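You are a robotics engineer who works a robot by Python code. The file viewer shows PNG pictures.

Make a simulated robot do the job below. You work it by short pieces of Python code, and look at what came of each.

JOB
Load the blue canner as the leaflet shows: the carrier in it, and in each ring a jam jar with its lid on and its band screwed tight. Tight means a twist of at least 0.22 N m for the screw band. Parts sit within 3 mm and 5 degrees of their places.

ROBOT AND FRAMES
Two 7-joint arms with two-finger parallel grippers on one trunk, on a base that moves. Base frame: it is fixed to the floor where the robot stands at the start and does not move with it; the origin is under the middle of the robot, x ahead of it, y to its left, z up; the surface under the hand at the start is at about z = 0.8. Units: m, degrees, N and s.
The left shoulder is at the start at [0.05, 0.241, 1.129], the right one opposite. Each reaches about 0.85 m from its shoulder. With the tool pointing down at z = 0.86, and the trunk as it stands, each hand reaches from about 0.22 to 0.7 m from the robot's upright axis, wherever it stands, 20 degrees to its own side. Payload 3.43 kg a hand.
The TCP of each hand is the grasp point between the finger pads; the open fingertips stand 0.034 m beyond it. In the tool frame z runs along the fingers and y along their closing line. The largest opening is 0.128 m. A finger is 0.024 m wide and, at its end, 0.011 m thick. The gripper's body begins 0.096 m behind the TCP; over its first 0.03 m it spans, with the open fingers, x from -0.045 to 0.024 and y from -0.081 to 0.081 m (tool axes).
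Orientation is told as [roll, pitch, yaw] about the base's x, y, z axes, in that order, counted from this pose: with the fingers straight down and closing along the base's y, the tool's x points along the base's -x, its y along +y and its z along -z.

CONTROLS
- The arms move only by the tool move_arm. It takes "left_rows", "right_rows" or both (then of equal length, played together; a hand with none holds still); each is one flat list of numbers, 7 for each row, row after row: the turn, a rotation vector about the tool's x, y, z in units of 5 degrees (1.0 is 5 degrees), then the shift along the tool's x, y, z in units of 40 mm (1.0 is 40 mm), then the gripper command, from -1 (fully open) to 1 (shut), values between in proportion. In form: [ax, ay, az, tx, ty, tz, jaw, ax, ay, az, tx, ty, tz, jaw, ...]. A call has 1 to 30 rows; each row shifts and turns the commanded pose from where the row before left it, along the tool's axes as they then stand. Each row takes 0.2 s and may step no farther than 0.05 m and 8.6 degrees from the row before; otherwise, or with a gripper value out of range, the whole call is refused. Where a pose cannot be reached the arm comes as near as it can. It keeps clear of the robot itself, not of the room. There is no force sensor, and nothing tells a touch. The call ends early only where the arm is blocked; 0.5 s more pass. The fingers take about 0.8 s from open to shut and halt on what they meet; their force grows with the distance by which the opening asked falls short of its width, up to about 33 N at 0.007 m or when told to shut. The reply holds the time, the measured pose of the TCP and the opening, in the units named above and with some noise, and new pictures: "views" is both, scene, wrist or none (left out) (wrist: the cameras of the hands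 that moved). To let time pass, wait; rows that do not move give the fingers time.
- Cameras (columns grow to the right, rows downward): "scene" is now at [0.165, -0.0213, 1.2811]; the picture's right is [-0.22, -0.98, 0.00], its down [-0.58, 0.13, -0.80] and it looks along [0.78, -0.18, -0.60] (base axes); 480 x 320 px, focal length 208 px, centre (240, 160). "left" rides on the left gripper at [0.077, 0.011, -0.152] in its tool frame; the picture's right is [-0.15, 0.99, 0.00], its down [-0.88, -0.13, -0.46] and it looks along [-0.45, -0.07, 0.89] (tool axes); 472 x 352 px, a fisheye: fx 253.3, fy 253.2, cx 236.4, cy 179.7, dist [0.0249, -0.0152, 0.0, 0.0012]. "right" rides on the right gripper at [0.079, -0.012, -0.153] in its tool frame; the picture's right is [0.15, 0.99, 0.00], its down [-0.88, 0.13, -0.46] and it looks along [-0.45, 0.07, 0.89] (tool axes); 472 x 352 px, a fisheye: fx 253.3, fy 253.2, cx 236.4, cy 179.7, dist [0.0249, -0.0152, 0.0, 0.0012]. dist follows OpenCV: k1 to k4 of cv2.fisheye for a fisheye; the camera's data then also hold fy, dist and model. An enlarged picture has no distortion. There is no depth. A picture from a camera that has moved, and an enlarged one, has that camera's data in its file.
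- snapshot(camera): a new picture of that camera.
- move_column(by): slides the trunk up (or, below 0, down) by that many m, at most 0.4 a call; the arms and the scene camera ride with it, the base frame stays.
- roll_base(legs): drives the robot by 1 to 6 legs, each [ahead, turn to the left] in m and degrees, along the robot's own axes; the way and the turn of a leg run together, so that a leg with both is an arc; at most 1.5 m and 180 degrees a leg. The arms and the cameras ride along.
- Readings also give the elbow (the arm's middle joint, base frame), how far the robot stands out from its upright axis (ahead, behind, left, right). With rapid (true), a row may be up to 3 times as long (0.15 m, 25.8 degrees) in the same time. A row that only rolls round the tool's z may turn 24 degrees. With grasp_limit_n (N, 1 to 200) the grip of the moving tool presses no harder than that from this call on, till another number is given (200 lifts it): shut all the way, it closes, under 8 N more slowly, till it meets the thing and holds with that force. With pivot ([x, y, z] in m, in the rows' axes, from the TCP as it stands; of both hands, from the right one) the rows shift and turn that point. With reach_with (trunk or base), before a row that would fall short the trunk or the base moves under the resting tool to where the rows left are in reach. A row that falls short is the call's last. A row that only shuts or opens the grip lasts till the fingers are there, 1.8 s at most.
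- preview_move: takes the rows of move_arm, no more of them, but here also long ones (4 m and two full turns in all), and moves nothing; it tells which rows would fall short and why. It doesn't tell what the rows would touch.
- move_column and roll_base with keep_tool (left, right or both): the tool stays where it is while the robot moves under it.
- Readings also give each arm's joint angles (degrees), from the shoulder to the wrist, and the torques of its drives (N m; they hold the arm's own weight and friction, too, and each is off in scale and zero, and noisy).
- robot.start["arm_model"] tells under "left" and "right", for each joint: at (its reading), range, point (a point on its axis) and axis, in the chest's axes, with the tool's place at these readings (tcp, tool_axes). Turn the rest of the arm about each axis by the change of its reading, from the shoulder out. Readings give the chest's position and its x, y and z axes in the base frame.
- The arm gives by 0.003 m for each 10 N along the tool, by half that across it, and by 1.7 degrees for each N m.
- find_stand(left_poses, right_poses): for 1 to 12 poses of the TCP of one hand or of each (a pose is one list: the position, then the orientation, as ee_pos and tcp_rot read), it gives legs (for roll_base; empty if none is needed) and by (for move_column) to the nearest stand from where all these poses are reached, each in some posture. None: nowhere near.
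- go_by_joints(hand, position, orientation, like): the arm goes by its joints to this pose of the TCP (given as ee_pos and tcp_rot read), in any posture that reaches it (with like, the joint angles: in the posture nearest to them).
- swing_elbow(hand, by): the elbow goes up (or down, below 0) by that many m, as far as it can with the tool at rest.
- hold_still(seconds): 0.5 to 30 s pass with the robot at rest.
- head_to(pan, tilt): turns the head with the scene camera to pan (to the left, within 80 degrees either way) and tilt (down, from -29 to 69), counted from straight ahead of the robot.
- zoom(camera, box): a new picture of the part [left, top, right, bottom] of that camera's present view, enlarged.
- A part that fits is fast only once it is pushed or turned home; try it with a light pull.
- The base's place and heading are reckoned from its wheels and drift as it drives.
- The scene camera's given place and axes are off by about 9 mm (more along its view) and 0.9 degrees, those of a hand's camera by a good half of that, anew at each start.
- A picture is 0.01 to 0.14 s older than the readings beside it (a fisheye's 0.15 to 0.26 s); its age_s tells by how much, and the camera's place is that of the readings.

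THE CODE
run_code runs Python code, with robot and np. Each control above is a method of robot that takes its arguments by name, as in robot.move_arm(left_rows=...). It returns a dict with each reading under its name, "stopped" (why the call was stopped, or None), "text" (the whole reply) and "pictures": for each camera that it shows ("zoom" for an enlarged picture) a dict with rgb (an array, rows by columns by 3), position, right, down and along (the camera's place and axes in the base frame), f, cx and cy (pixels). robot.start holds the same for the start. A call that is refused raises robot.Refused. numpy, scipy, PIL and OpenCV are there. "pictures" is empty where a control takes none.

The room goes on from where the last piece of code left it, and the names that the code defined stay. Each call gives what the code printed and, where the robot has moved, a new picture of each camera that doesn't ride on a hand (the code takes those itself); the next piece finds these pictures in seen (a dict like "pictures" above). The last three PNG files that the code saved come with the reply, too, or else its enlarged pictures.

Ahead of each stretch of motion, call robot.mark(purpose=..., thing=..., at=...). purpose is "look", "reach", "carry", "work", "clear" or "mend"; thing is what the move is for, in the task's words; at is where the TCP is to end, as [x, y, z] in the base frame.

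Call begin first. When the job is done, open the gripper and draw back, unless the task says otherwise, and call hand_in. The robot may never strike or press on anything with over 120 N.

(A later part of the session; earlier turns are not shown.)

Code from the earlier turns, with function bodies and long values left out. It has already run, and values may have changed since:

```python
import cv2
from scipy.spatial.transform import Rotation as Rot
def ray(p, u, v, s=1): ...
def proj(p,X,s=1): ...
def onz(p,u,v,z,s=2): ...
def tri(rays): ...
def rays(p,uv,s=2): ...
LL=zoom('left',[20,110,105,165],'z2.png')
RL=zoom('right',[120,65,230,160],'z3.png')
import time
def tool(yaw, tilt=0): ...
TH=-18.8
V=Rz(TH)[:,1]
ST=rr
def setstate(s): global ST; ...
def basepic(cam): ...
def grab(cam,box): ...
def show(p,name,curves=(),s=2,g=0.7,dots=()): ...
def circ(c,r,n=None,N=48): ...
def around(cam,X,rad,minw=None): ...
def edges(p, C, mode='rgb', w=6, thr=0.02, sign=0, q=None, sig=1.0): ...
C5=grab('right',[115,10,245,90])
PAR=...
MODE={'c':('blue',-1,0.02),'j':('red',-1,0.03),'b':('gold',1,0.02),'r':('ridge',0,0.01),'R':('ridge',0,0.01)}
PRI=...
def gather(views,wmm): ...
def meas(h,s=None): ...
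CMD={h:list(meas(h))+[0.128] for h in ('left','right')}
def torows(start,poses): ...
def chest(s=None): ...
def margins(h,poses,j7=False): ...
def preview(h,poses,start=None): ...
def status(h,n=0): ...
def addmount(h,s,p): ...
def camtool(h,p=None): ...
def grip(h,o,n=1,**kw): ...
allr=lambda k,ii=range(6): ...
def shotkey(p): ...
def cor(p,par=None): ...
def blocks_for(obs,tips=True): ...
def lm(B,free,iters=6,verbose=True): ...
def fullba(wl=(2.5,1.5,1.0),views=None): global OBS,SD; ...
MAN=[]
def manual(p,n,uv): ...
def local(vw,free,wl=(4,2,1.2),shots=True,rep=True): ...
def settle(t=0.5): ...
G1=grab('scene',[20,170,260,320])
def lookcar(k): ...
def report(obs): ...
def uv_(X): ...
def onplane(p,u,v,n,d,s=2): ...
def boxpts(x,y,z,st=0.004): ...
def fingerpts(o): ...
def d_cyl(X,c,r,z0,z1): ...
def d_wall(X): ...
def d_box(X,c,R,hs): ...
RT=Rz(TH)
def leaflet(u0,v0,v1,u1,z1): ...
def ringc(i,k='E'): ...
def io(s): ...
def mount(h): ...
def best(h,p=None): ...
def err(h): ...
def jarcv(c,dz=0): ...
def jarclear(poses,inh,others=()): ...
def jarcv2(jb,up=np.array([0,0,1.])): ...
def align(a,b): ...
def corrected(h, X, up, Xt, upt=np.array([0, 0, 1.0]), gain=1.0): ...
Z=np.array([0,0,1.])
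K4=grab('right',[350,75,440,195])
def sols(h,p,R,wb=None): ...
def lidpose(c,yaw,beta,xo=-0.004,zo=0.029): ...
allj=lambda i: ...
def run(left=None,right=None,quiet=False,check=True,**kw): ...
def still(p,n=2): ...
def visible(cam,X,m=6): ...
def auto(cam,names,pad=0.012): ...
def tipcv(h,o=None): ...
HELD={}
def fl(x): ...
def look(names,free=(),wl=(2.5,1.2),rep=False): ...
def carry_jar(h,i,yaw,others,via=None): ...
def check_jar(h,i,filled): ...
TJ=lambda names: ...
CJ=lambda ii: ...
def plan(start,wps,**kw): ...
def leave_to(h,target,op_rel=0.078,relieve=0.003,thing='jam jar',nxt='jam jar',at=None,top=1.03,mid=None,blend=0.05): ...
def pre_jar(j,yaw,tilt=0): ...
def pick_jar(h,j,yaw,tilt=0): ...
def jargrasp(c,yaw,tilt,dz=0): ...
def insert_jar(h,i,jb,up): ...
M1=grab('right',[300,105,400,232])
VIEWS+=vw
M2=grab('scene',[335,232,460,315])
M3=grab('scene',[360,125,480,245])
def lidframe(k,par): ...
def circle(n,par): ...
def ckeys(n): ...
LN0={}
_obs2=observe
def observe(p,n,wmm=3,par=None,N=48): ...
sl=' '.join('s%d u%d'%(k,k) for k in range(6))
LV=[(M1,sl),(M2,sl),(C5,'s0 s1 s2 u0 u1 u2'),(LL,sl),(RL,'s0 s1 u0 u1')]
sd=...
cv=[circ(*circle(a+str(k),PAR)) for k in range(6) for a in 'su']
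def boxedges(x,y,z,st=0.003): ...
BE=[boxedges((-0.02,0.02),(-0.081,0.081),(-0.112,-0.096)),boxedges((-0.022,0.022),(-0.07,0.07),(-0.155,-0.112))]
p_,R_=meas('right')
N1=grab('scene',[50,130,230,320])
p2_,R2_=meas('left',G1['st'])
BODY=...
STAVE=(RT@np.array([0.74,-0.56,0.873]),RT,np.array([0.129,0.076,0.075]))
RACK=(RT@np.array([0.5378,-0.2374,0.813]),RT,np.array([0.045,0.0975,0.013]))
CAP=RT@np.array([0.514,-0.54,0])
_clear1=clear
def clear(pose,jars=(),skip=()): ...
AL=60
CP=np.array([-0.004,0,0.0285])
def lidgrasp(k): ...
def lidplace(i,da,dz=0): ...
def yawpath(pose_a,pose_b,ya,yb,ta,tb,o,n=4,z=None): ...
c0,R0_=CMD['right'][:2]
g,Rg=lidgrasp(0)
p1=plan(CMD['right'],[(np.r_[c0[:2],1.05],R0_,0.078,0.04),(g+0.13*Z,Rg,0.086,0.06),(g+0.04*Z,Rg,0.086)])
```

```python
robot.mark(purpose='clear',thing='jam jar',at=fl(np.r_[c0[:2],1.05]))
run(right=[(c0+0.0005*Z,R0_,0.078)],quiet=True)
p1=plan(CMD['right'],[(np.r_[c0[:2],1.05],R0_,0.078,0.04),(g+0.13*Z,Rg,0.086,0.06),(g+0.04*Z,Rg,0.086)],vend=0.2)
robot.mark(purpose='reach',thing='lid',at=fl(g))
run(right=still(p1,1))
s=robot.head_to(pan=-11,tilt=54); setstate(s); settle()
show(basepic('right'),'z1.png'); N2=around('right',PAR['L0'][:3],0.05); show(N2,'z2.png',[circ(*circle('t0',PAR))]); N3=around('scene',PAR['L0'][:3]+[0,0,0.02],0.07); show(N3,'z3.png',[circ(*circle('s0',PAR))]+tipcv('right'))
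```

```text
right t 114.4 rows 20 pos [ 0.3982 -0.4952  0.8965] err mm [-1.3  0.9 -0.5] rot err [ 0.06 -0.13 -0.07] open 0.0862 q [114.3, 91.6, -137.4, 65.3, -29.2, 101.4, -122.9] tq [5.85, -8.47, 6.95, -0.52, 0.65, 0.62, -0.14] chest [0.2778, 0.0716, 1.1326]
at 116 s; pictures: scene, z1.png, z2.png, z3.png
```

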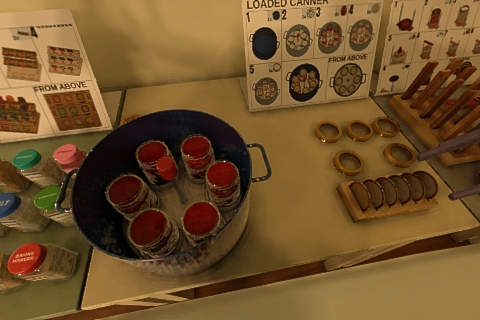

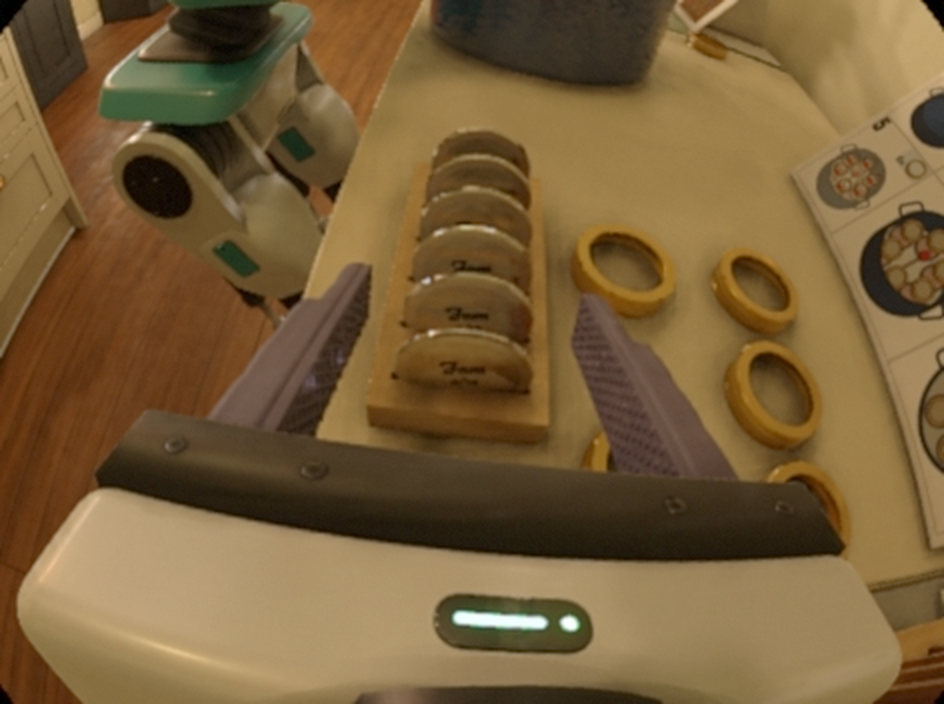

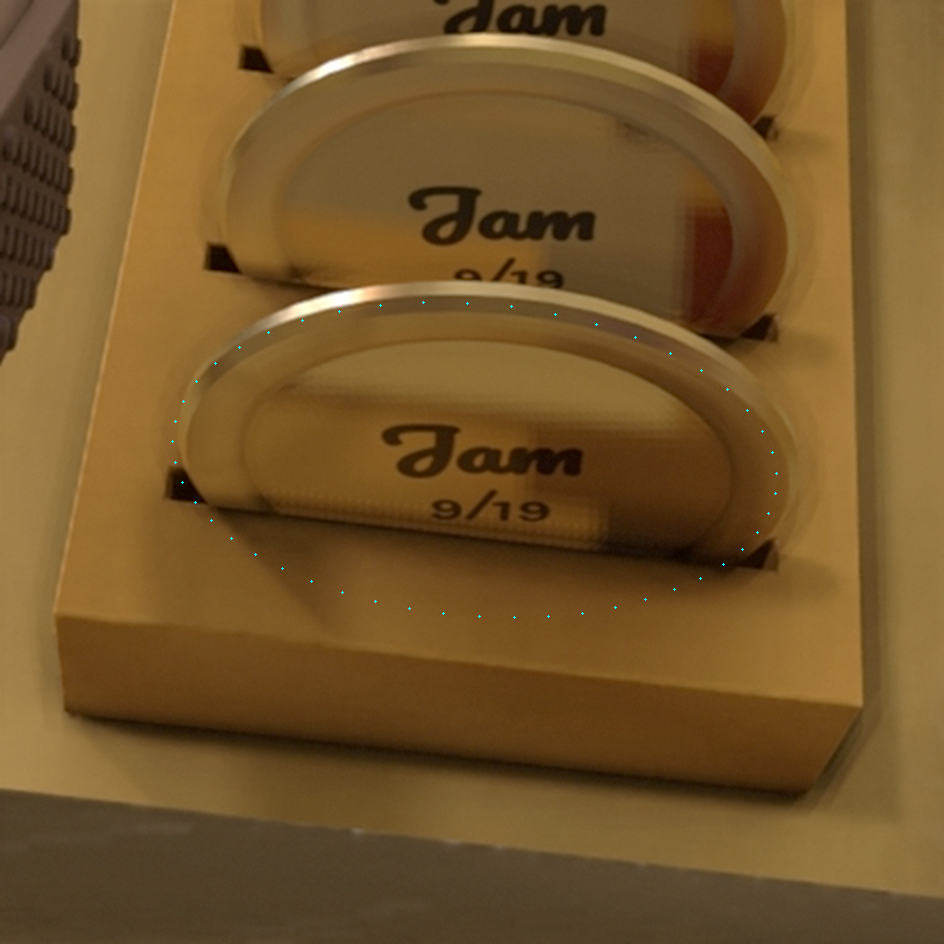

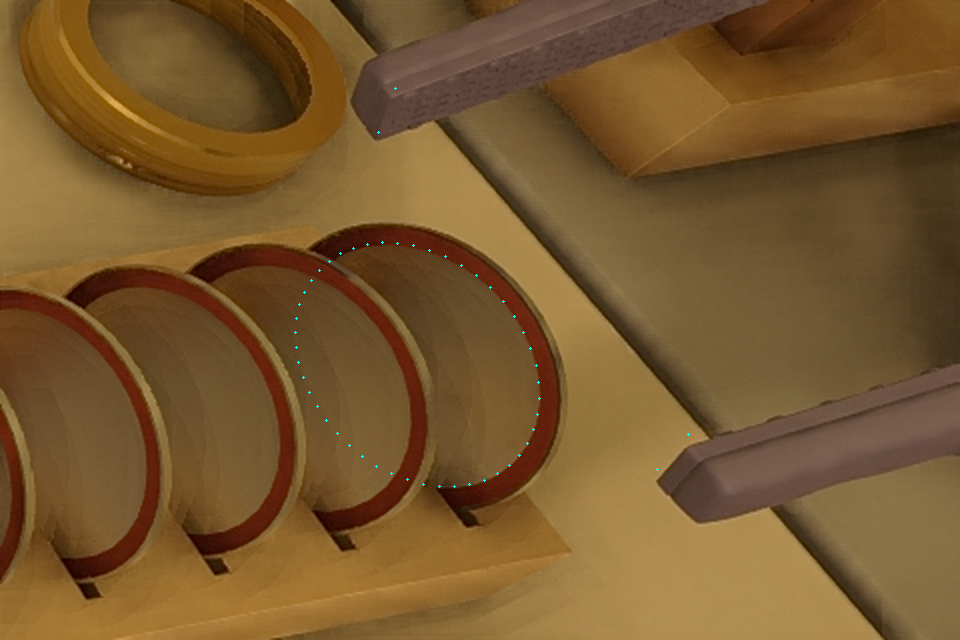

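```python
addmount('right',ST,basepic('right'))
JJ=' '.join('j%d'%i for i in range(6))
vw=auto('right','b2 b3 b4 b6')+auto('scene',JJ+' can b1 b2 b3 b4 b5')+auto('left',JJ+' can')+[(N3,'s0 u0 s1 u1 s2 u2'),(around('scene',PAR['L4'][:3],0.06),'s3 u3 s4 u4 s5 u5')]
local(vw,['j4'],wl=(3,1.5),rep=False)
# slot corners of the rack, seen by the right and scene cameras
for k,obs_ in {'k1':[(N2,55,615),(M2,890,398),(N3,571,551),(C5,174,304)],'k2':[(N2,862,706),(M2,603,97),(N3,314,226),(C5,198,655),(M1,766,683)]}.items():
    PAR[k]=tri([ray(cor(p),u,v,2) for p,u,v in obs_])[0]
    for p,u,v in obs_:
        PAR.setdefault(shotkey(p),np.zeros(6))
        MAN.append((lambda par,p=p,u=u,v=v,k=k:(proj(cor(p,par),par[k],2)[0]-[u,v])/(2*p['f'])/0.001,[p['cam'],shotkey(p),k],2))
VIEWS+=vw+LV
t0=time.time(); fullba((1.5,0.9)); print(time.time()-t0)
for k,v in PAR.items():
    if not k.startswith('sh') or k.endswith('%.1f'%ST['time_s']): print(k,v*1000,np.round(SD[k]*1000,1))
print([(PAR['j%d'%i][:2]-ringc(i,'F')[:2])*1000 for i in range(6)])
N4=grab('scene',[95,120,255,262]); show(N4,'z1.png',[circ(*circle('j%d'%i,PAR)) for i in range(6)])
show(N2,'z2.png',[circ(PAR['L0'][:3]+V*d_,0.0335,-V) for d_ in (-0.00125,0.00125)]); show(N3,'z3.png',[circ(*circle('s0',PAR))]+tipcv('right'))
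```

```text
j4 [554.4963   5.6474  12.1975] [0.2 0.2 0.2]
cost 3869.9 step 0.00012
cost 3205.8 step 0.00002
62.90056014060974
scene [  0.479    2.2874  -6.6846  -3.7714  -7.704  -20.9997] [0.3 0.3 0.4 0.5 0.5 0.5]
left [ -3.839   -1.2169 -14.5225   5.3534  -2.1322   6.6887] [0.2 0.3 0.4 0.5 0.5 0.6]
right [-1.6242  7.3802 -6.2773 -4.4161  3.3829  2.583 ] [0.2 0.2 0.4 0.4 0.4 0.5]
odo [ 4.4392 -0.3222  5.8203] [0.4 0.3 0.7]
tip [11.5119 34.0696  0.6344] [0.2 0.4 0.2]
can [645.2765  23.7736 960.0571 146.8987] [0.2 0.2 0.3 0.1]
car [ 915.1378 -129.6958 -844.9228] [0.2 0.2 0.9]
ring [ 92.8193 830.464   38.9502] [0.1 0.4 0. ]
jam [891.8552  30.057 ] [0.3 0. ]
bnd [817.0264  27.8731] [0.4 0. ]
jA [ 454.2913 -203.5932] [0.2 0.2]
jB [ 593.7236 -310.2597] [0.2 0.2]
jC [ 620.7662 -215.7538] [0.2 0.2]
jD [ 710.4149 -350.1537] [0.2 0.2]
jE [ 722.1318 -259.7986] [0.2 0.2]
b1 [ 495.5339 -540.2204] [0.3 0.3]
b2 [ 544.137  -398.3452] [0.2 0.2]
b3 [ 654.8111 -429.1471] [0.2 0.2]
b4 [ 613.7488 -513.7965] [0.3 0.3]
b5 [ 585.969 -596.702] [0.3 0.3]
jF [1072.4764   14.3872] [0.4 0.3]
b6 [962.0143  67.8003] [0.3 0.3]
carB [ 939.7119 -146.9281 -841.2205] [0.2 0.2 0.8]
carC [ 649.1679   24.7537 -841.0943  185.0302   -5.9433    3.5511] [0.4 0.3 0.9 0.4 1.3 1.1]
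carD [ 642.3504   23.9543 -839.102    13.9493    4.0718   -4.3083] [0.2 0.2 0.7 0.2 1.  1.2]
carE [ 645.8407   23.2245 -839.3199    3.9391    2.0101   -1.5065] [0.2 0.2 1.  0.2 1.1 1.2]
carF [ 645.5334   22.785  -840.078     3.5146] [0.2 0.2 0.6 0.2]
rw [1.5607] [0.]
jF1 [1071.9538   14.2583] [300. 300.]
j1 [738.3687  41.3499  12.6305] [0.2 0.2 0.1]
jEg [ 721.9377 -258.9506] [300. 300.]
j0 [708.6577 -47.6858  12.1865] [0.2 0.2 0.1]
jDg [ 710.0679 -349.8357] [300. 300.]
j3 [583.4879  89.7176  11.9899] [0.2 0.2 0.1]
jBg [ 594.0789 -310.4871] [300. 300.]
j2 [675.3939 109.9304  12.342 ] [0.2 0.2 0.2]
jCg [ 619.8615 -215.6421] [300. 300.]
j5 [617.1612 -67.3339  12.1305] [0.2 0.2 0.2]
jAg [ 453.5347 -203.8952] [300. 300.]
lg [28.4572 32.6131  2.4969] [0.  0.  0.1]
L0 [ 406.1498 -475.8621  839.2696   -6.2681   -0.5578] [0.3 0.3 0.4 3.7 6.5]
L1 [ 416.3465 -445.5233  839.1261   -6.3785   -0.2973] [0.3 0.3 0.4 3.4 6. ]
L2 [ 426.4698 -415.2176  839.1141   -7.461    -0.377 ] [0.3 0.3 0.4 4.  7. ]
L3 [ 436.6276 -384.9149  838.9647   -6.829     2.8168] [0.2 0.4 0.5 5.  9.8]
L4 [ 446.6948 -354.568   838.975    -4.4748    1.9015] [0.2 0.3 0.5 4.5 9.1]
L5 [ 456.7895 -324.2608  838.928    -6.0112   -3.6022] [0.2 0.3 0.5 4.4 8.1]
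j4 [553.9022   5.3186  12.0192] [0.2 0.2 0.2]
sh_right_116.1 [-1.0008  0.4229  0.1497 -0.2455 -0.4776 -0.0986] [0.3 0.4 0.3 0.6 0.8 0.7]
sh_scene_116.1 [ 0.025   0.2167  0.0637  0.2179  0.2053 -0.5897] [0.3 0.3 0.2 0.6 0.5 0.4]
sh_left_116.1 [ 0.0229 -0.0329 -0.2748 -0.1688 -0.0649  0.5854] [0.4 0.4 0.4 0.8 0.8 0.8]
k1 [ 358.8106 -477.0222  825.8099] [0.3 0.3 0.4]
k2 [ 443.4532 -505.4797  826.2228] [0.3 0.3 0.4]
[array([ 1.1763, -1.3487]), array([ 1.9998, -0.5227]), array([ 0.973 , -1.0642]), array([-0.0974, -2.1895]), array([-0.7956,  1.6211]), array([ 0.5153, -1.9093])]
at 116 s; pictures: z1.png, z2.png, z3.png
```

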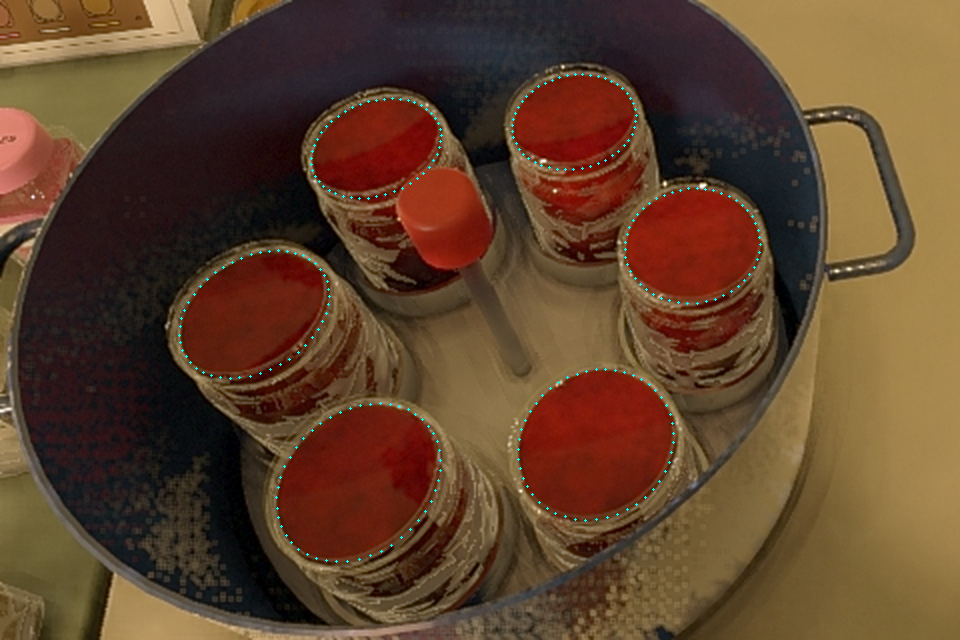

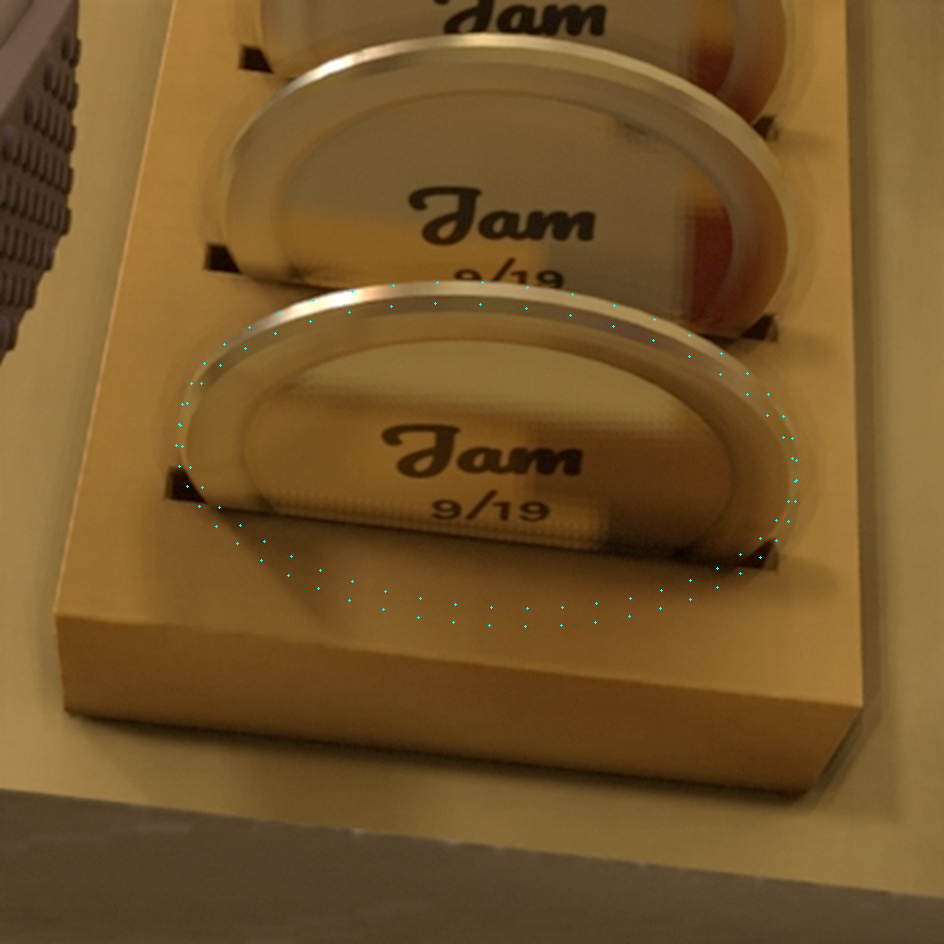

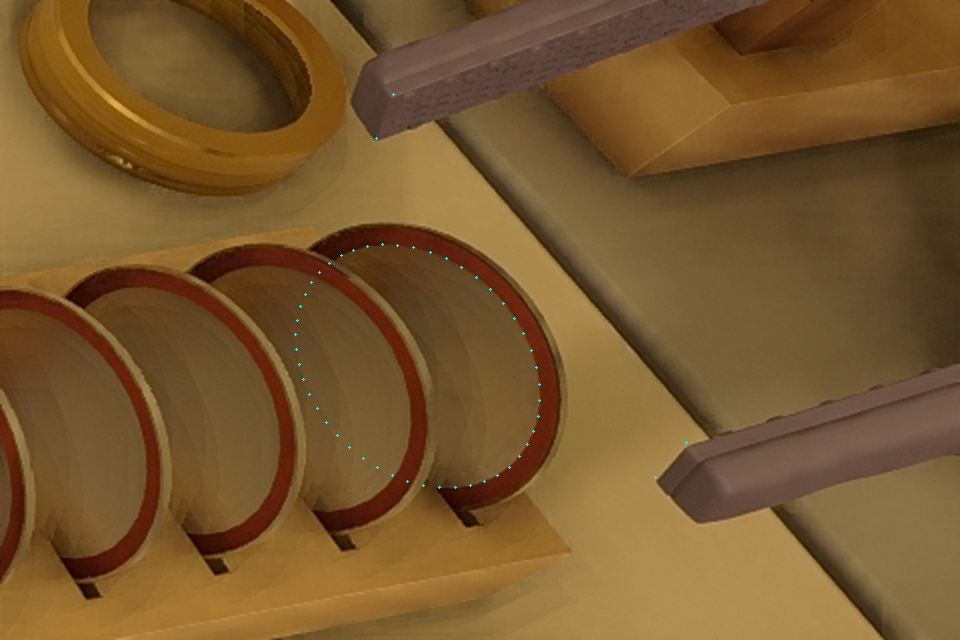

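```python
e,eR=err('right'); print(e*1000,np.degrees(Rot.from_matrix(eR).as_rotvec()))
g,Rg=lidgrasp(0)
run(right=still(plan(CMD['right'],[(g-0.7*e+0.0005*Z,Rg,0.086)],v=0.02,vend=0.2),2))
vw=look({'right':'b2 b3 b4','scene':'b1 b2 b3 b4 b5 can'})
pb,Rb_=best('right'); print('lid centre in hand',Rb_.T@(PAR['L0'][:3]-pb))
LB=[180,100,300,220]
N2=grab('right',LB); N3=around('scene',PAR['L0'][:3]+[0,0,0.005],0.055)
def lidcv(c,n): return [circ(c+n*d_,0.0333,n) for d_ in (-0.00125,0.00125)]
show(N2,'z1.png',lidcv(PAR['L0'][:3],-V)); show(N3,'z2.png',[circ(*circle('s0',PAR))]+tipcv('right'))
```

```text
[-0.5916  0.2448  0.6601] [-0.12   -0.1333 -0.2488]
right t 117.7 rows 6 pos [ 0.3975 -0.4966  0.8578] err mm [-1.8  0.9  0.8] rot err [-0.14 -0.11 -0.26] open 0.0862 q [105.5, 86.3, -141.7, 61.1, -21.4, 97.6, -132.2] tq [5.65, -5.26, 5.5, -1.73, 0.69, 0.73, -0.21] chest [0.2765, 0.0707, 1.1269]
lid centre in hand [-0.0048  0.0004  0.0301]
at 118 s; pictures: scene, z1.png, z2.png
```

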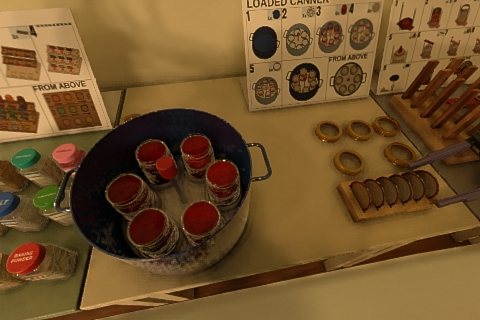

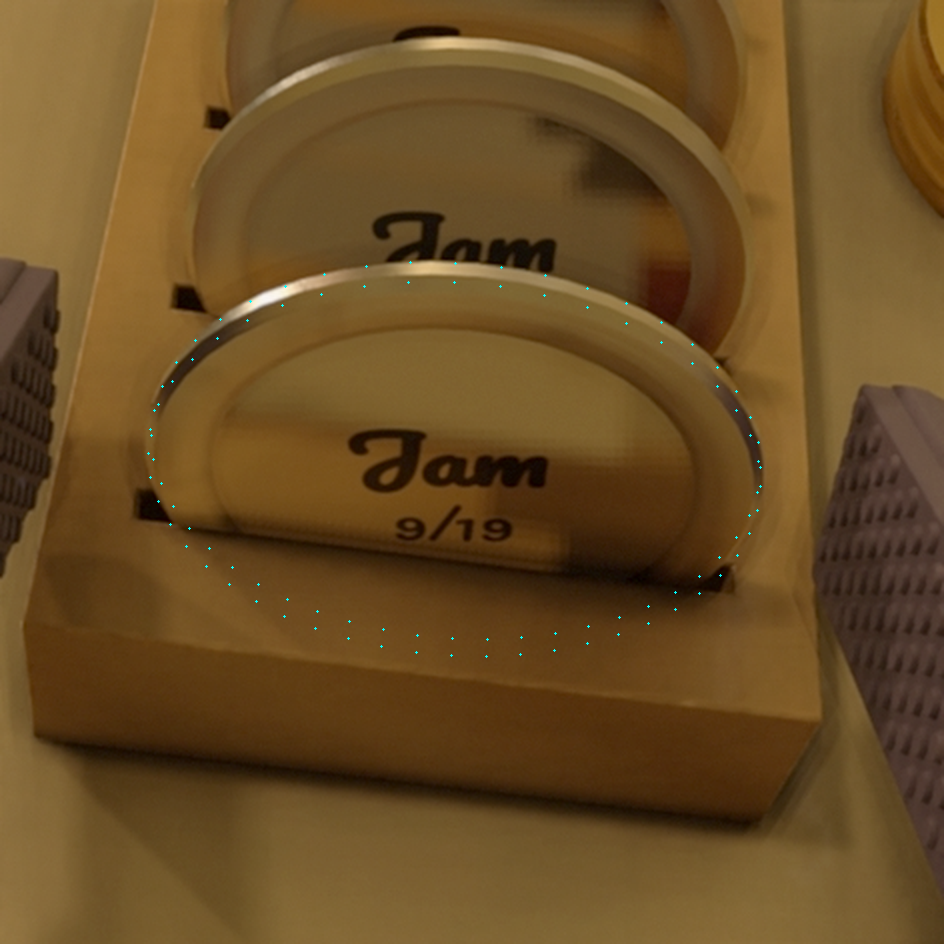

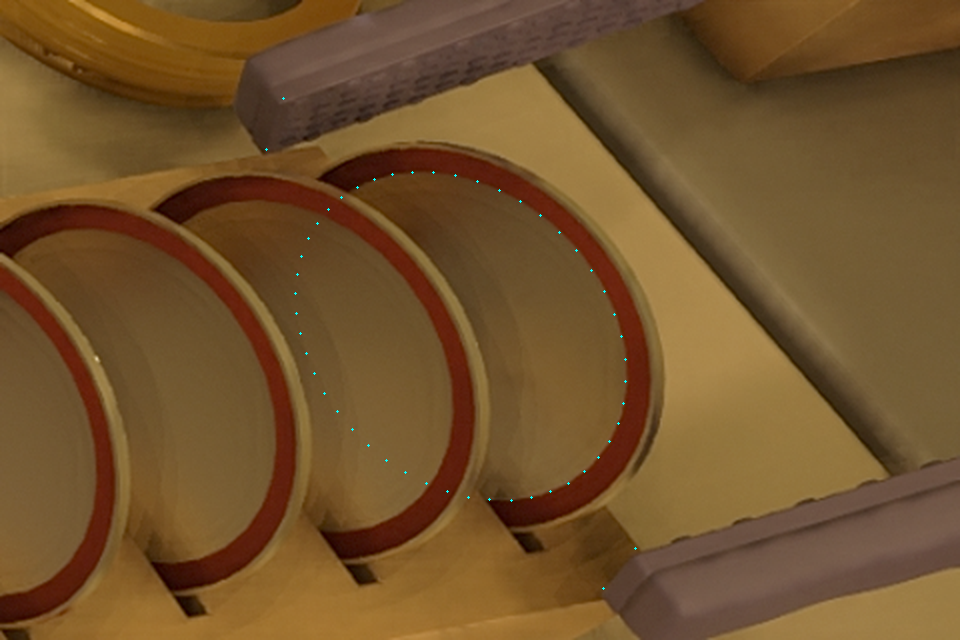

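```python
c0=CMD['right'][0]+0.0018*V
run(right=[(c0,Rg,0.086),(c0,Rg,0.0)],grasp_limit_n=14)
settle(0.7); status('right')
N5=grab('right',LB); N6=around('scene',PAR['L0'][:3]+[0,0,0.005],0.055)
vw=look({'right':'b2 b3 b4','scene':'b1 b2 b3 b4 b5 can'})
LN0['L0g']=-V; PAR['L0g']=PAR['L0'].copy(); PRI['L0g']=(PAR['L0'].copy(),np.array([.002,.002,.002,.02,.02]))
local([(N6,'s0g u0g')],['L0g'],wl=(1.5,0.8),shots=False,rep=False)
pb,Rb_=best('right'); c,nn=lidframe('L0g',PAR); print('lid in hand',Rb_.T@(c-pb),Rb_.T@nn)
show(N5,'z1.png',lidcv(c,nn)); show(N6,'z2.png',[circ(*circle('s0g',PAR))]+tipcv('right'))
```

```text
right t 119.4 rows 2 pos [ 0.3978 -0.4958  0.8574] err mm [-2.   0.   0.4] rot err [-0.24 -0.08 -0.16] open 0.0664 q [105.7, 86.5, -141.5, 61.7, -21.7, 97.2, -131.8] tq [5.7, -5.85, 5.85, -1.87, 0.63, 0.81, -0.18] chest [0.2765, 0.0706, 1.1269]
right t 120.1 rows 0 pos [ 0.3978 -0.4958  0.8574] err mm [-2.   0.   0.4] rot err [-0.24 -0.08 -0.16] open 0.0663 q [105.7, 86.5, -141.5, 61.7, -21.7, 97.2, -131.8] tq [6.15, -6.2, 5.79, -1.65, 0.59, 0.79, -0.16] chest [0.2765, 0.0706, 1.1269]
L0g [ 405.4562 -476.0435  839.0993   -1.6281    3.4228] [ 0.2  1.3  1.1 10.1  9.9]
lid in hand [-0.0052 -0.0006  0.0275] [-0.5047  0.0057 -0.8633]
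at 120 s; pictures: scene, z1.png, z2.png
```

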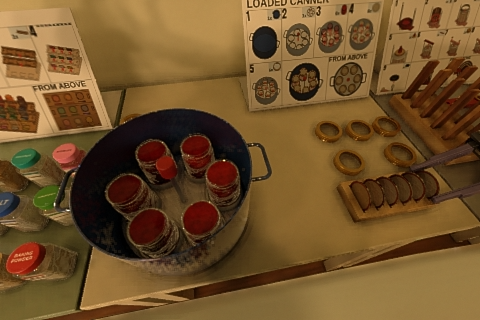

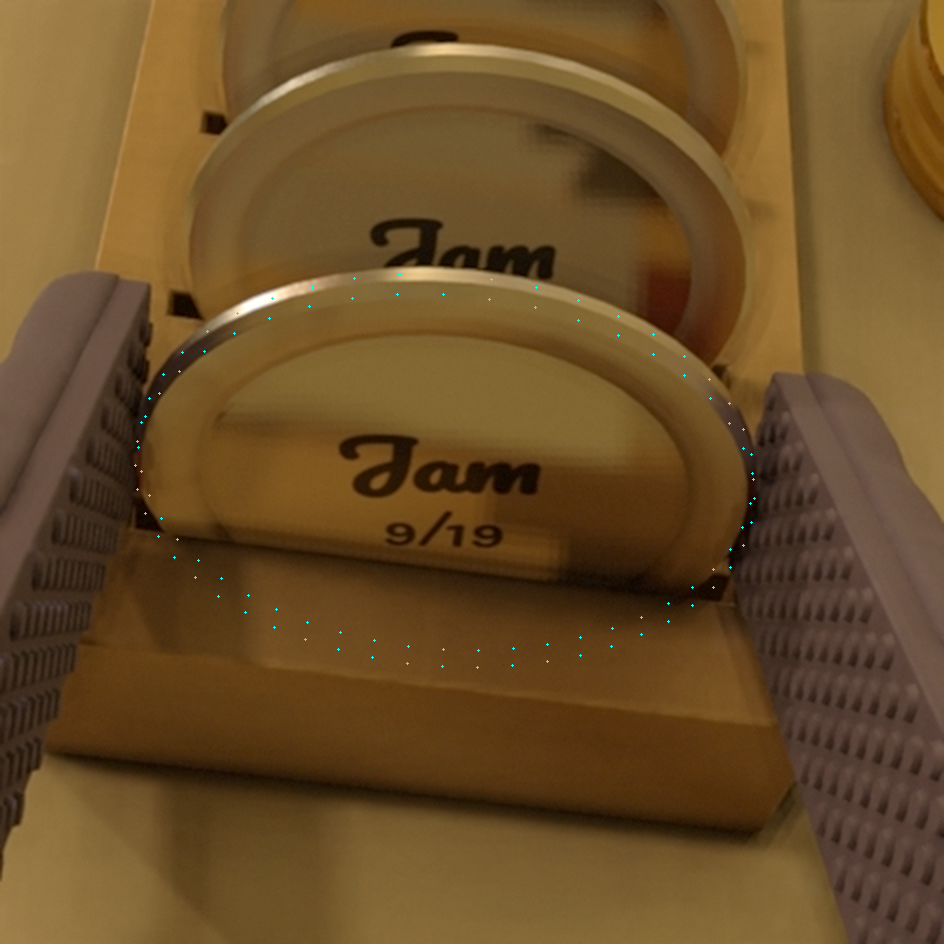

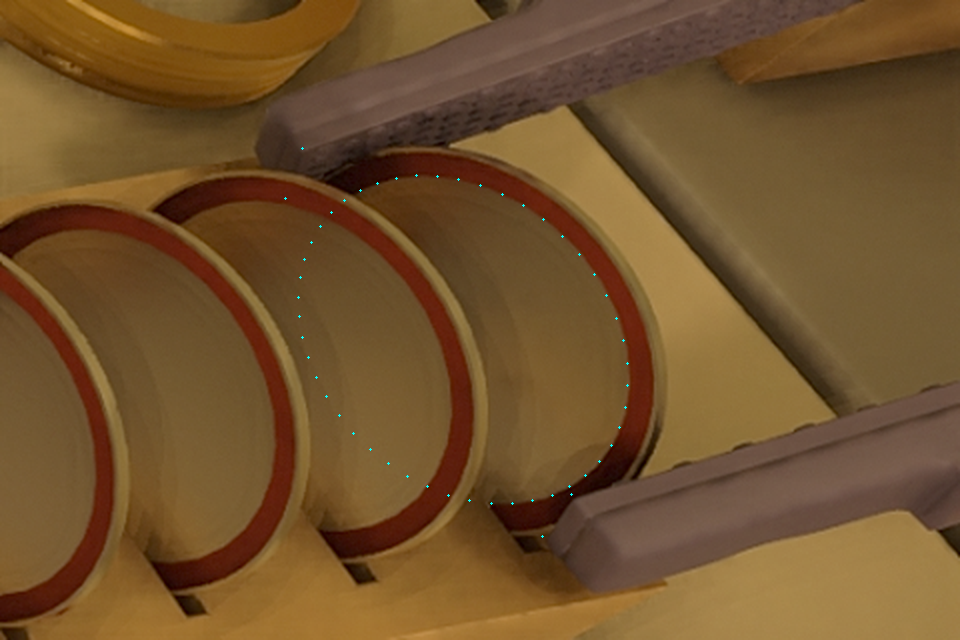

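```python
RL_=0.0333
_circle3=circle
def circle(n,par):
    if n[0] in 'UT':
        c,nn=lidframe('L'+n[1:],par); return (c-nn*0.00125,RL_,nn) if n[0]=='U' else (c+nn*0.0007,RL_,nn)
    return _circle3(n,par)
_ck3=ckeys
def ckeys(n): return ['L'+n[1:]] if n[0] in 'UT' else _ck3(n)
_obs3=observe
def observe(p,n,wmm=3,par=None,N=48):
    if n[0] in 'UT':
        par=par or PAR; cc=circle(n,par); q=cor(p,par); pxmm=p['f']/np.linalg.norm(cc[0]-q['position'])/1000
        uv=edges(p,circ(*cc,N=72),'rgb',w=max(1.5,wmm*pxmm),thr=0.025,sign=0,q=q)
        if len(uv):
            d=rays(q,uv); X=q['position']+d*(((cc[0]-q['position'])@cc[2])/(d@cc[2]))[:,None]
            nn=X-cc[0]; nn/=np.linalg.norm(nn,axis=1)[:,None]; vd=X-q['position']; vd/=np.linalg.norm(vd,axis=1)[:,None]; s=(nn*vd).sum(1)
            uv=uv[s<0] if n[0]=='U' else uv[s>=0]
        return uv
    return _obs3(p,n,wmm,par,N)
ZLID=0.8975+0.0122+0.00125
def carry_lid(i,da,mids=None):
    h='right'; inh,inup=HELD[h]; c0,R0_=CMD[h][:2]
    a=np.degrees(PAR['carF'][2])+60*i; R=tool(a+da,90-AL); R=align(R@inup,Z)@R
    t=np.r_[PAR['j%d'%i][:2],ZLID+0.009]-R@inh
    wps=[(c0+0.028*Z,R0_,0,0.01,0.45),(c0+0.13*Z+0.01*V,R0_,0,0.06)]+(mids or [])+[(np.r_[t[:2],1.045],R,0,0.03),(t,R,0,0,0.75)]
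    p=plan(CMD[h],wps,acc=0.25,vend=0.12)
    cl=[]
    for q,Q,o in p:
        X=circ(q+Q@inh,RL_,Q@inup); d=clear((q,Q,0.066),skip=('rack','table')); cl.append(int(min([1000*d_wall(X),1000*d_cyl(X,PAR['can'],0.015,0.8,0.97)]+list(d.values()))))
    print(len(p),cl); assert min(cl)>5
    robot.mark(purpose='carry',thing='lid',at=fl(t-0.009*Z))
    run(right=still(p))
def check_lid(i,tag_,open_jars,use_scene=True):
    h='right'; inh,inup=HELD[h]; js=' '.join('j%d'%k for k in open_jars if k!=i)
    vw=look({'right':'can '+js,'scene':'can '+js})
    pb,Rb_=best(h); k='L%d%s'%(i,tag_); LN0[k]=Z.copy(); n0=Rb_@inup; e1=np.cross(Z,[0,1.,0]); e2=np.cross(Z,e1)
    PAR[k]=np.r_[pb+Rb_@inh,n0@e1,n0@e2]; PRI[k]=(PAR[k].copy(),np.array([.002,.002,.002,.08,.08])); c0=PAR[k][:3].copy()
    nm='U%s T%s'%(k[1:],k[1:]); a=around('right',c0,0.045); b=around('scene',c0,0.05)
    ob=local([(a,nm)]+([(b,nm)] if use_scene else []),[k],wl=(2,1,0.6),shots=False,rep=True)
    c,nn=lidframe(k,PAR); print('moved in hand mm',(c-c0)*1000,'normal',nn,'pred',n0); print('off jar mm',(c-np.r_[PAR['j%d'%i][:2],ZLID])*1000)
    cv=lidcv(c,nn)+[circ(np.r_[PAR['j%d'%i][:2],ZLID-0.00125],0.0322)]
    show(a,'z1.png',cv); show(b,'z2.png',cv)
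    return c,nn
HELD['right']=(np.array([-0.005,0,0.0282]),np.array([-0.5,0,-0.866]))
carry_lid(5,15)
c,nn=check_lid(5,'a',range(6))
```

```text
21 [10, 11, 30, 386, 357, 319, 281, 243, 206, 170, 135, 102, 74, 57, 51, 54, 49, 24, 17, 17, 17]
right t 124.8 rows 23 pos [ 0.6162 -0.0492  0.9397] err mm [-2.  -0.3 -2.2] rot err [ 0.11  0.08 -0.12] open 0.0663 q [119.5, -11.3, -112.5, 93.0, -66.4, 92.5, -13.5] tq [11.18, 4.89, 5.8, -3.81, -0.02, 0.75, -0.23] chest [0.2765, 0.0706, 1.1269]
r2 U5a 28 0.02/0.12 | r2 T5a 38 -0.01/0.14 | s2 U5a 8 -0.27/0.27 | s2 T5a 35 -0.05/0.07 | 
L5a [616.3177 -66.8245 919.195  -11.8306  31.469 ] [0.1 0.1 0.1 3.8 2.5]
moved in hand mm [-0.6244  1.5335  1.1014] normal [ 0.0118 -0.0315  0.9994] pred [-0.0006 -0.0017  1.    ]
off jar mm [-0.8435  0.5093  8.245 ]
at 125 s; pictures: scene, z1.png, z2.png
```

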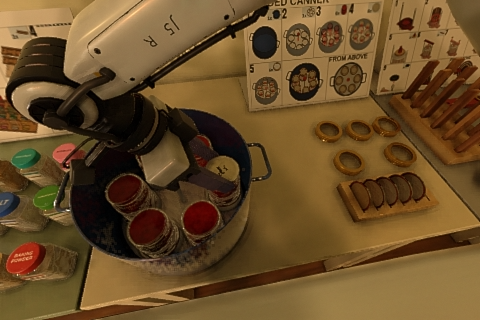

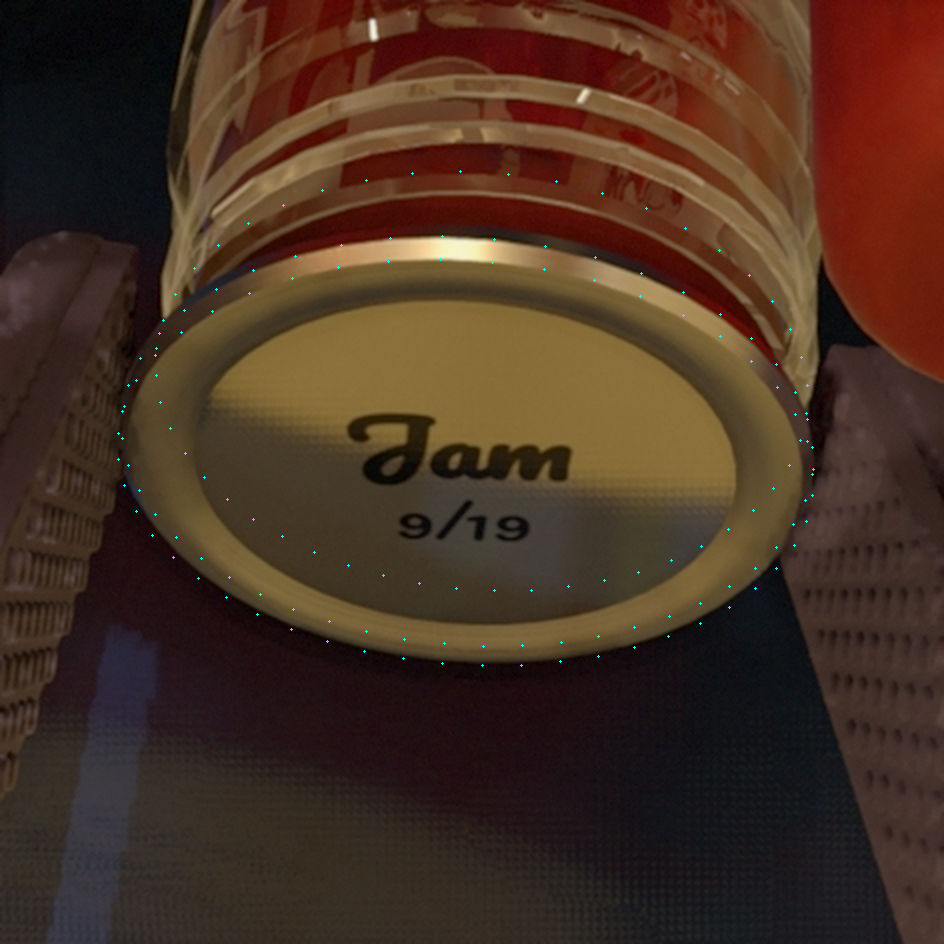

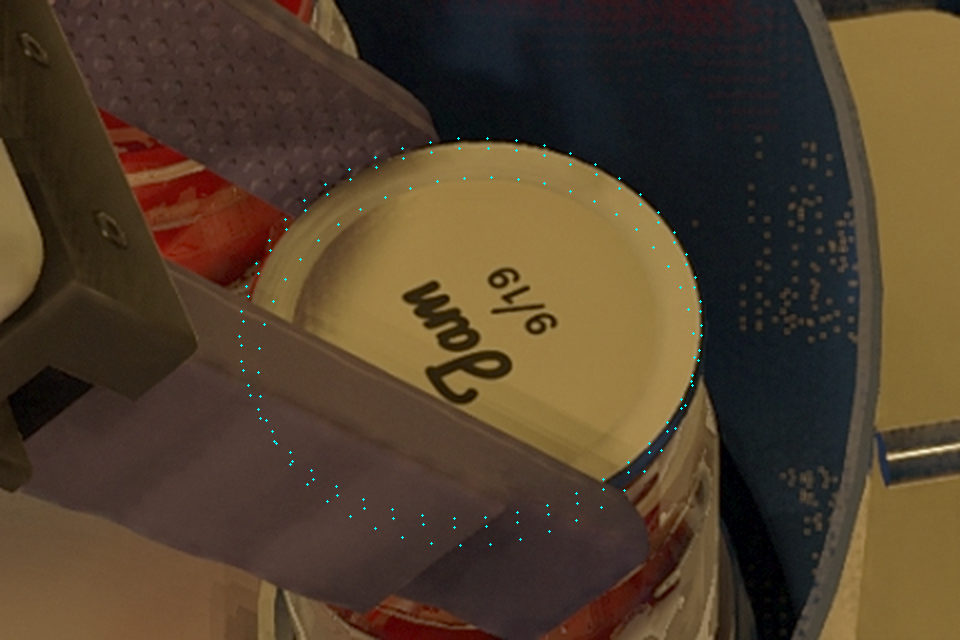

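```python
N7=grab('right',LB); pb,Rb_=best('right')
show(N7,'z1.png',lidcv(pb+Rb_@HELD['right'][0],Rb_@HELD['right'][1]))
def textmask(p,box):
    a=p['rgb'].astype(np.float32).mean(2); bg=cv2.medianBlur(a.astype(np.uint8),31).astype(np.float32); m=np.clip(1-a/np.maximum(bg,1)-0.2,0,1)
    o=np.zeros_like(m); x0,y0,x1,y1=[v//2 for v in box]; o[y0:y1,x0:x1]=m[y0:y1,x0:x1]; return o
m1=textmask(N5,(320,425,560,552)); m2=textmask(N7,(320,425,560,552))
print(cv2.phaseCorrelate(m1,m2))
N8=grab('right',[215,122,265,152]); show(N8,'z2.png',lidcv(c,nn))
```

```text
((-0.03234984257400697, -0.1274612046842094), 0.9943452250957489)
at 125 s; pictures: z1.png, z2.png
```

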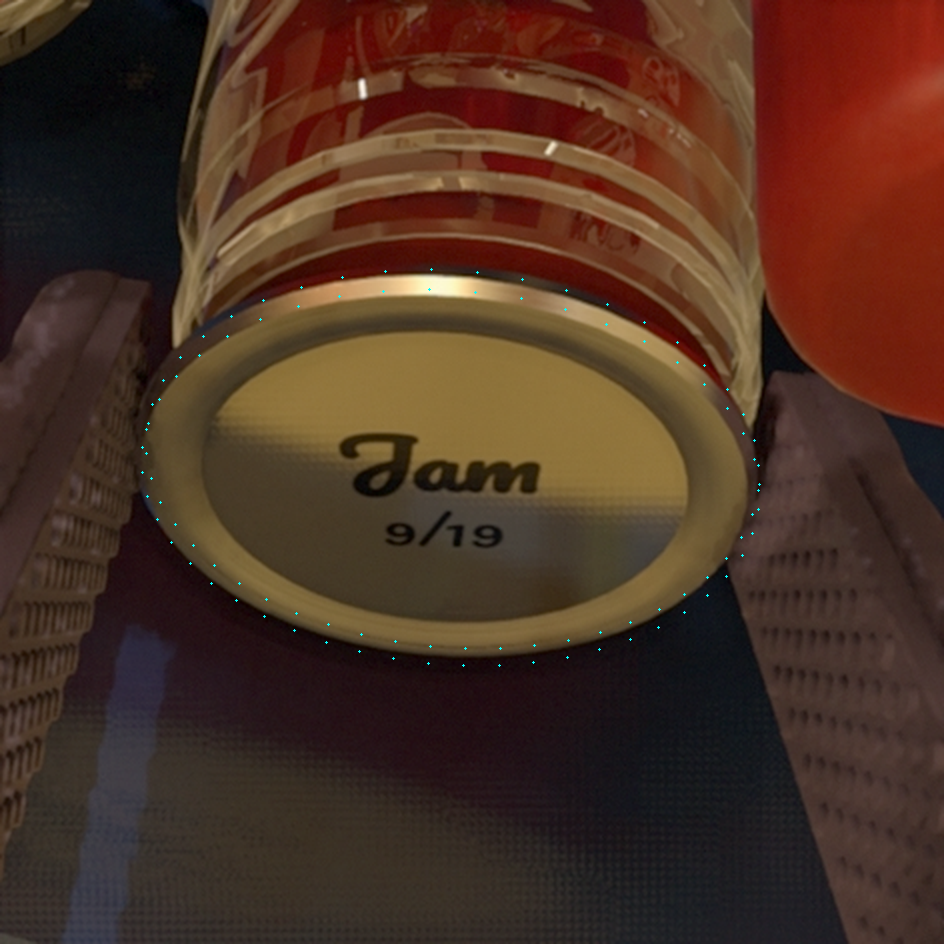

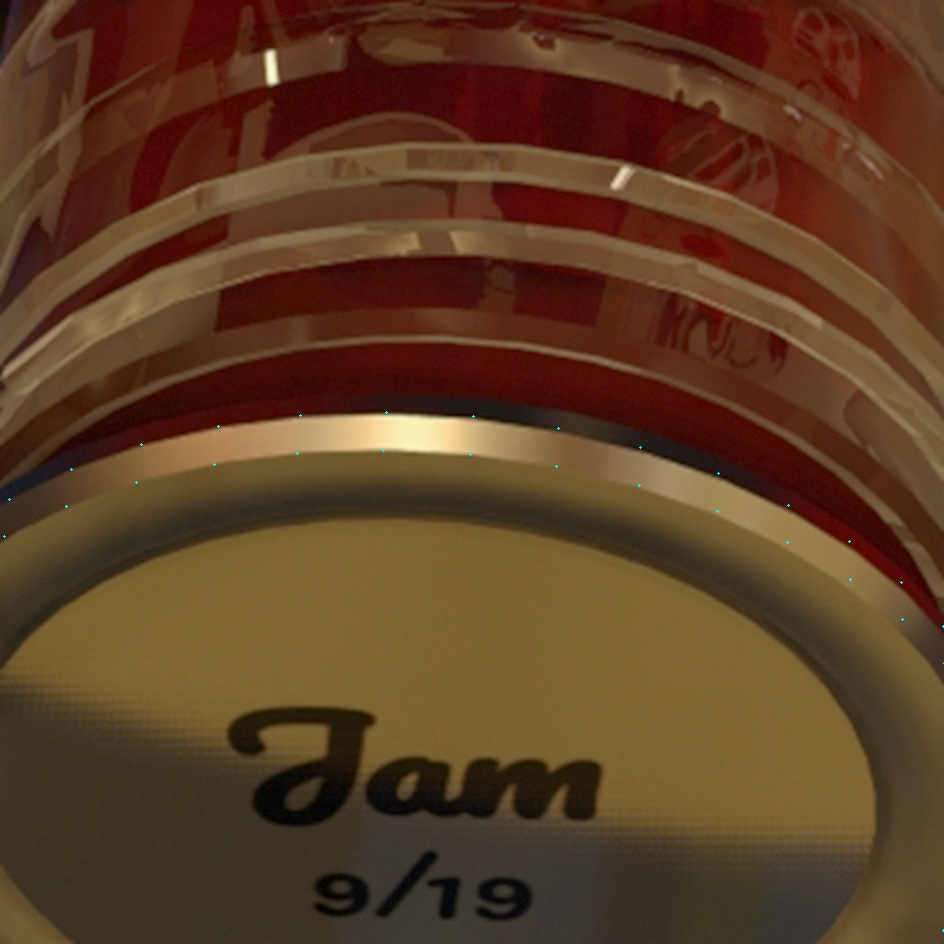

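```python
def circle(n,par):
    if n[0] in 'UT':
        c,nn=lidframe('L'+n[1:],par); return (c+nn*0.0000,RL_,nn) if n[0]=='U' else (c+nn*0.0003,RL_,nn)
    return _circle3(n,par)
c,nn=check_lid(5,'a',range(6))
pb,Rb_=best('right'); print('in hand',Rb_.T@(c-pb),Rb_.T@nn)
```

```text
r2 U5a 26 -0.00/0.12 | r2 T5a 38 -0.01/0.03 | s2 U5a 13 -0.14/0.14 | s2 T5a 33 0.03/0.07 | 
L5a [616.2974 -66.7801 918.8522 -11.5934   2.4915] [0.1 0.1 0.1 3.4 2.5]
moved in hand mm [-0.5627  1.5506  0.7522] normal [ 0.0116 -0.0025  0.9999] pred [-0.001  -0.0015  1.    ]
off jar mm [-0.8638  0.5537  7.9022]
in hand [-0.0041 -0.0006  0.0268] [-0.5002  0.0126 -0.8658]
at 125 s; pictures: z1.png, z2.png
```

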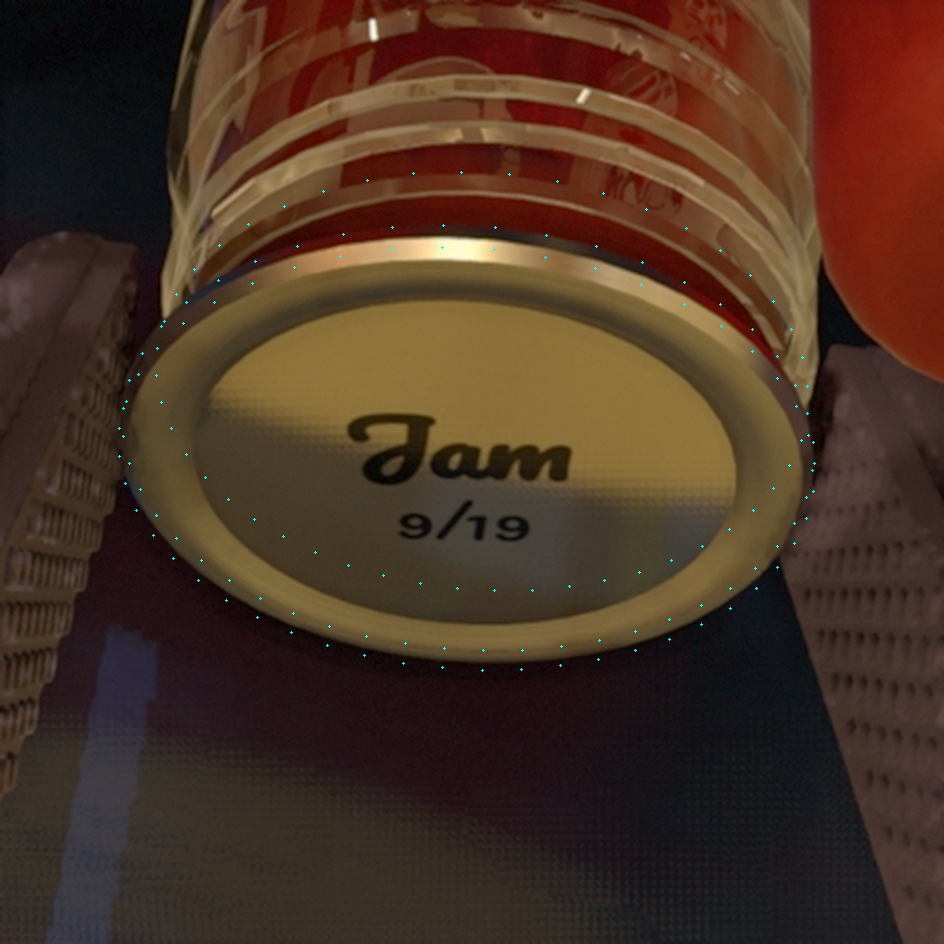

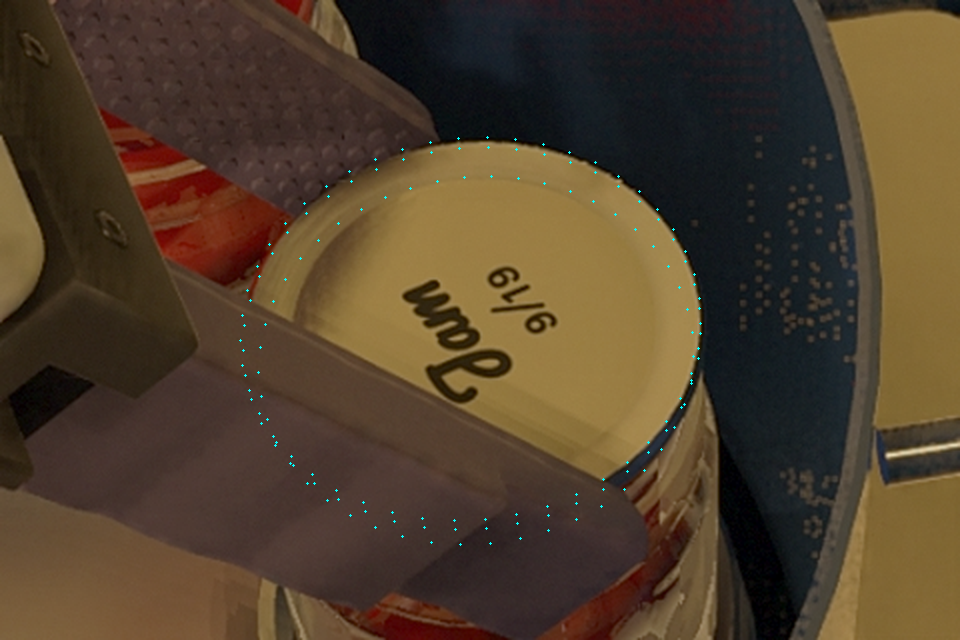

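```python
def set_lid(i,c,nn,extra=0.0003):
    h='right'; tg=np.r_[PAR['j%d'%i][:2],ZLID]; pt,Rt=corrected(h,c,nn,tg+0.004*Z,gain=0.5)
    run(right=still([(pt,Rt,0),(pt-0.0025*Z,Rt,0),(pt-(0.004+extra)*Z,Rt,0)]))
pb,Rb_=best('right'); HELD['right']=((Rb_.T@(c-pb)+np.array([-0.0052,-0.0006,0.0275]))/2,Rb_.T@nn)
set_lid(5,pb+Rb_@HELD['right'][0],nn)
c,nn=check_lid(5,'b',range(6))
```

```text
right t 125.9 rows 5 pos [ 0.6187 -0.0475  0.9333] err mm [-0.2  1.3 -0.4] rot err [-0.05 -0.01 -0.17] open 0.0663 q [118.8, -12.0, -113.2, 92.7, -67.1, 91.9, -12.9] tq [11.7, 4.83, 5.74, -3.86, -0.04, 0.58, -0.2] chest [0.2765, 0.0706, 1.1269]
r2 U5b 25 -0.11/0.24 | r2 T5b 39 -0.05/0.06 | s2 U5b 14 -0.24/0.24 | s2 T5b 35 0.04/0.17 | 
L5b [617.4489 -65.7104 912.2231 -14.784   -3.3676] [0.1 0.1 0.1 4.  2.7]
moved in hand mm [ 0.4086  0.2199 -0.1938] normal [0.0148 0.0034 0.9999] pred [0.0052 0.0003 1.    ]
off jar mm [0.2877 1.6235 1.2731]
at 126 s; pictures: scene, z1.png, z2.png
```

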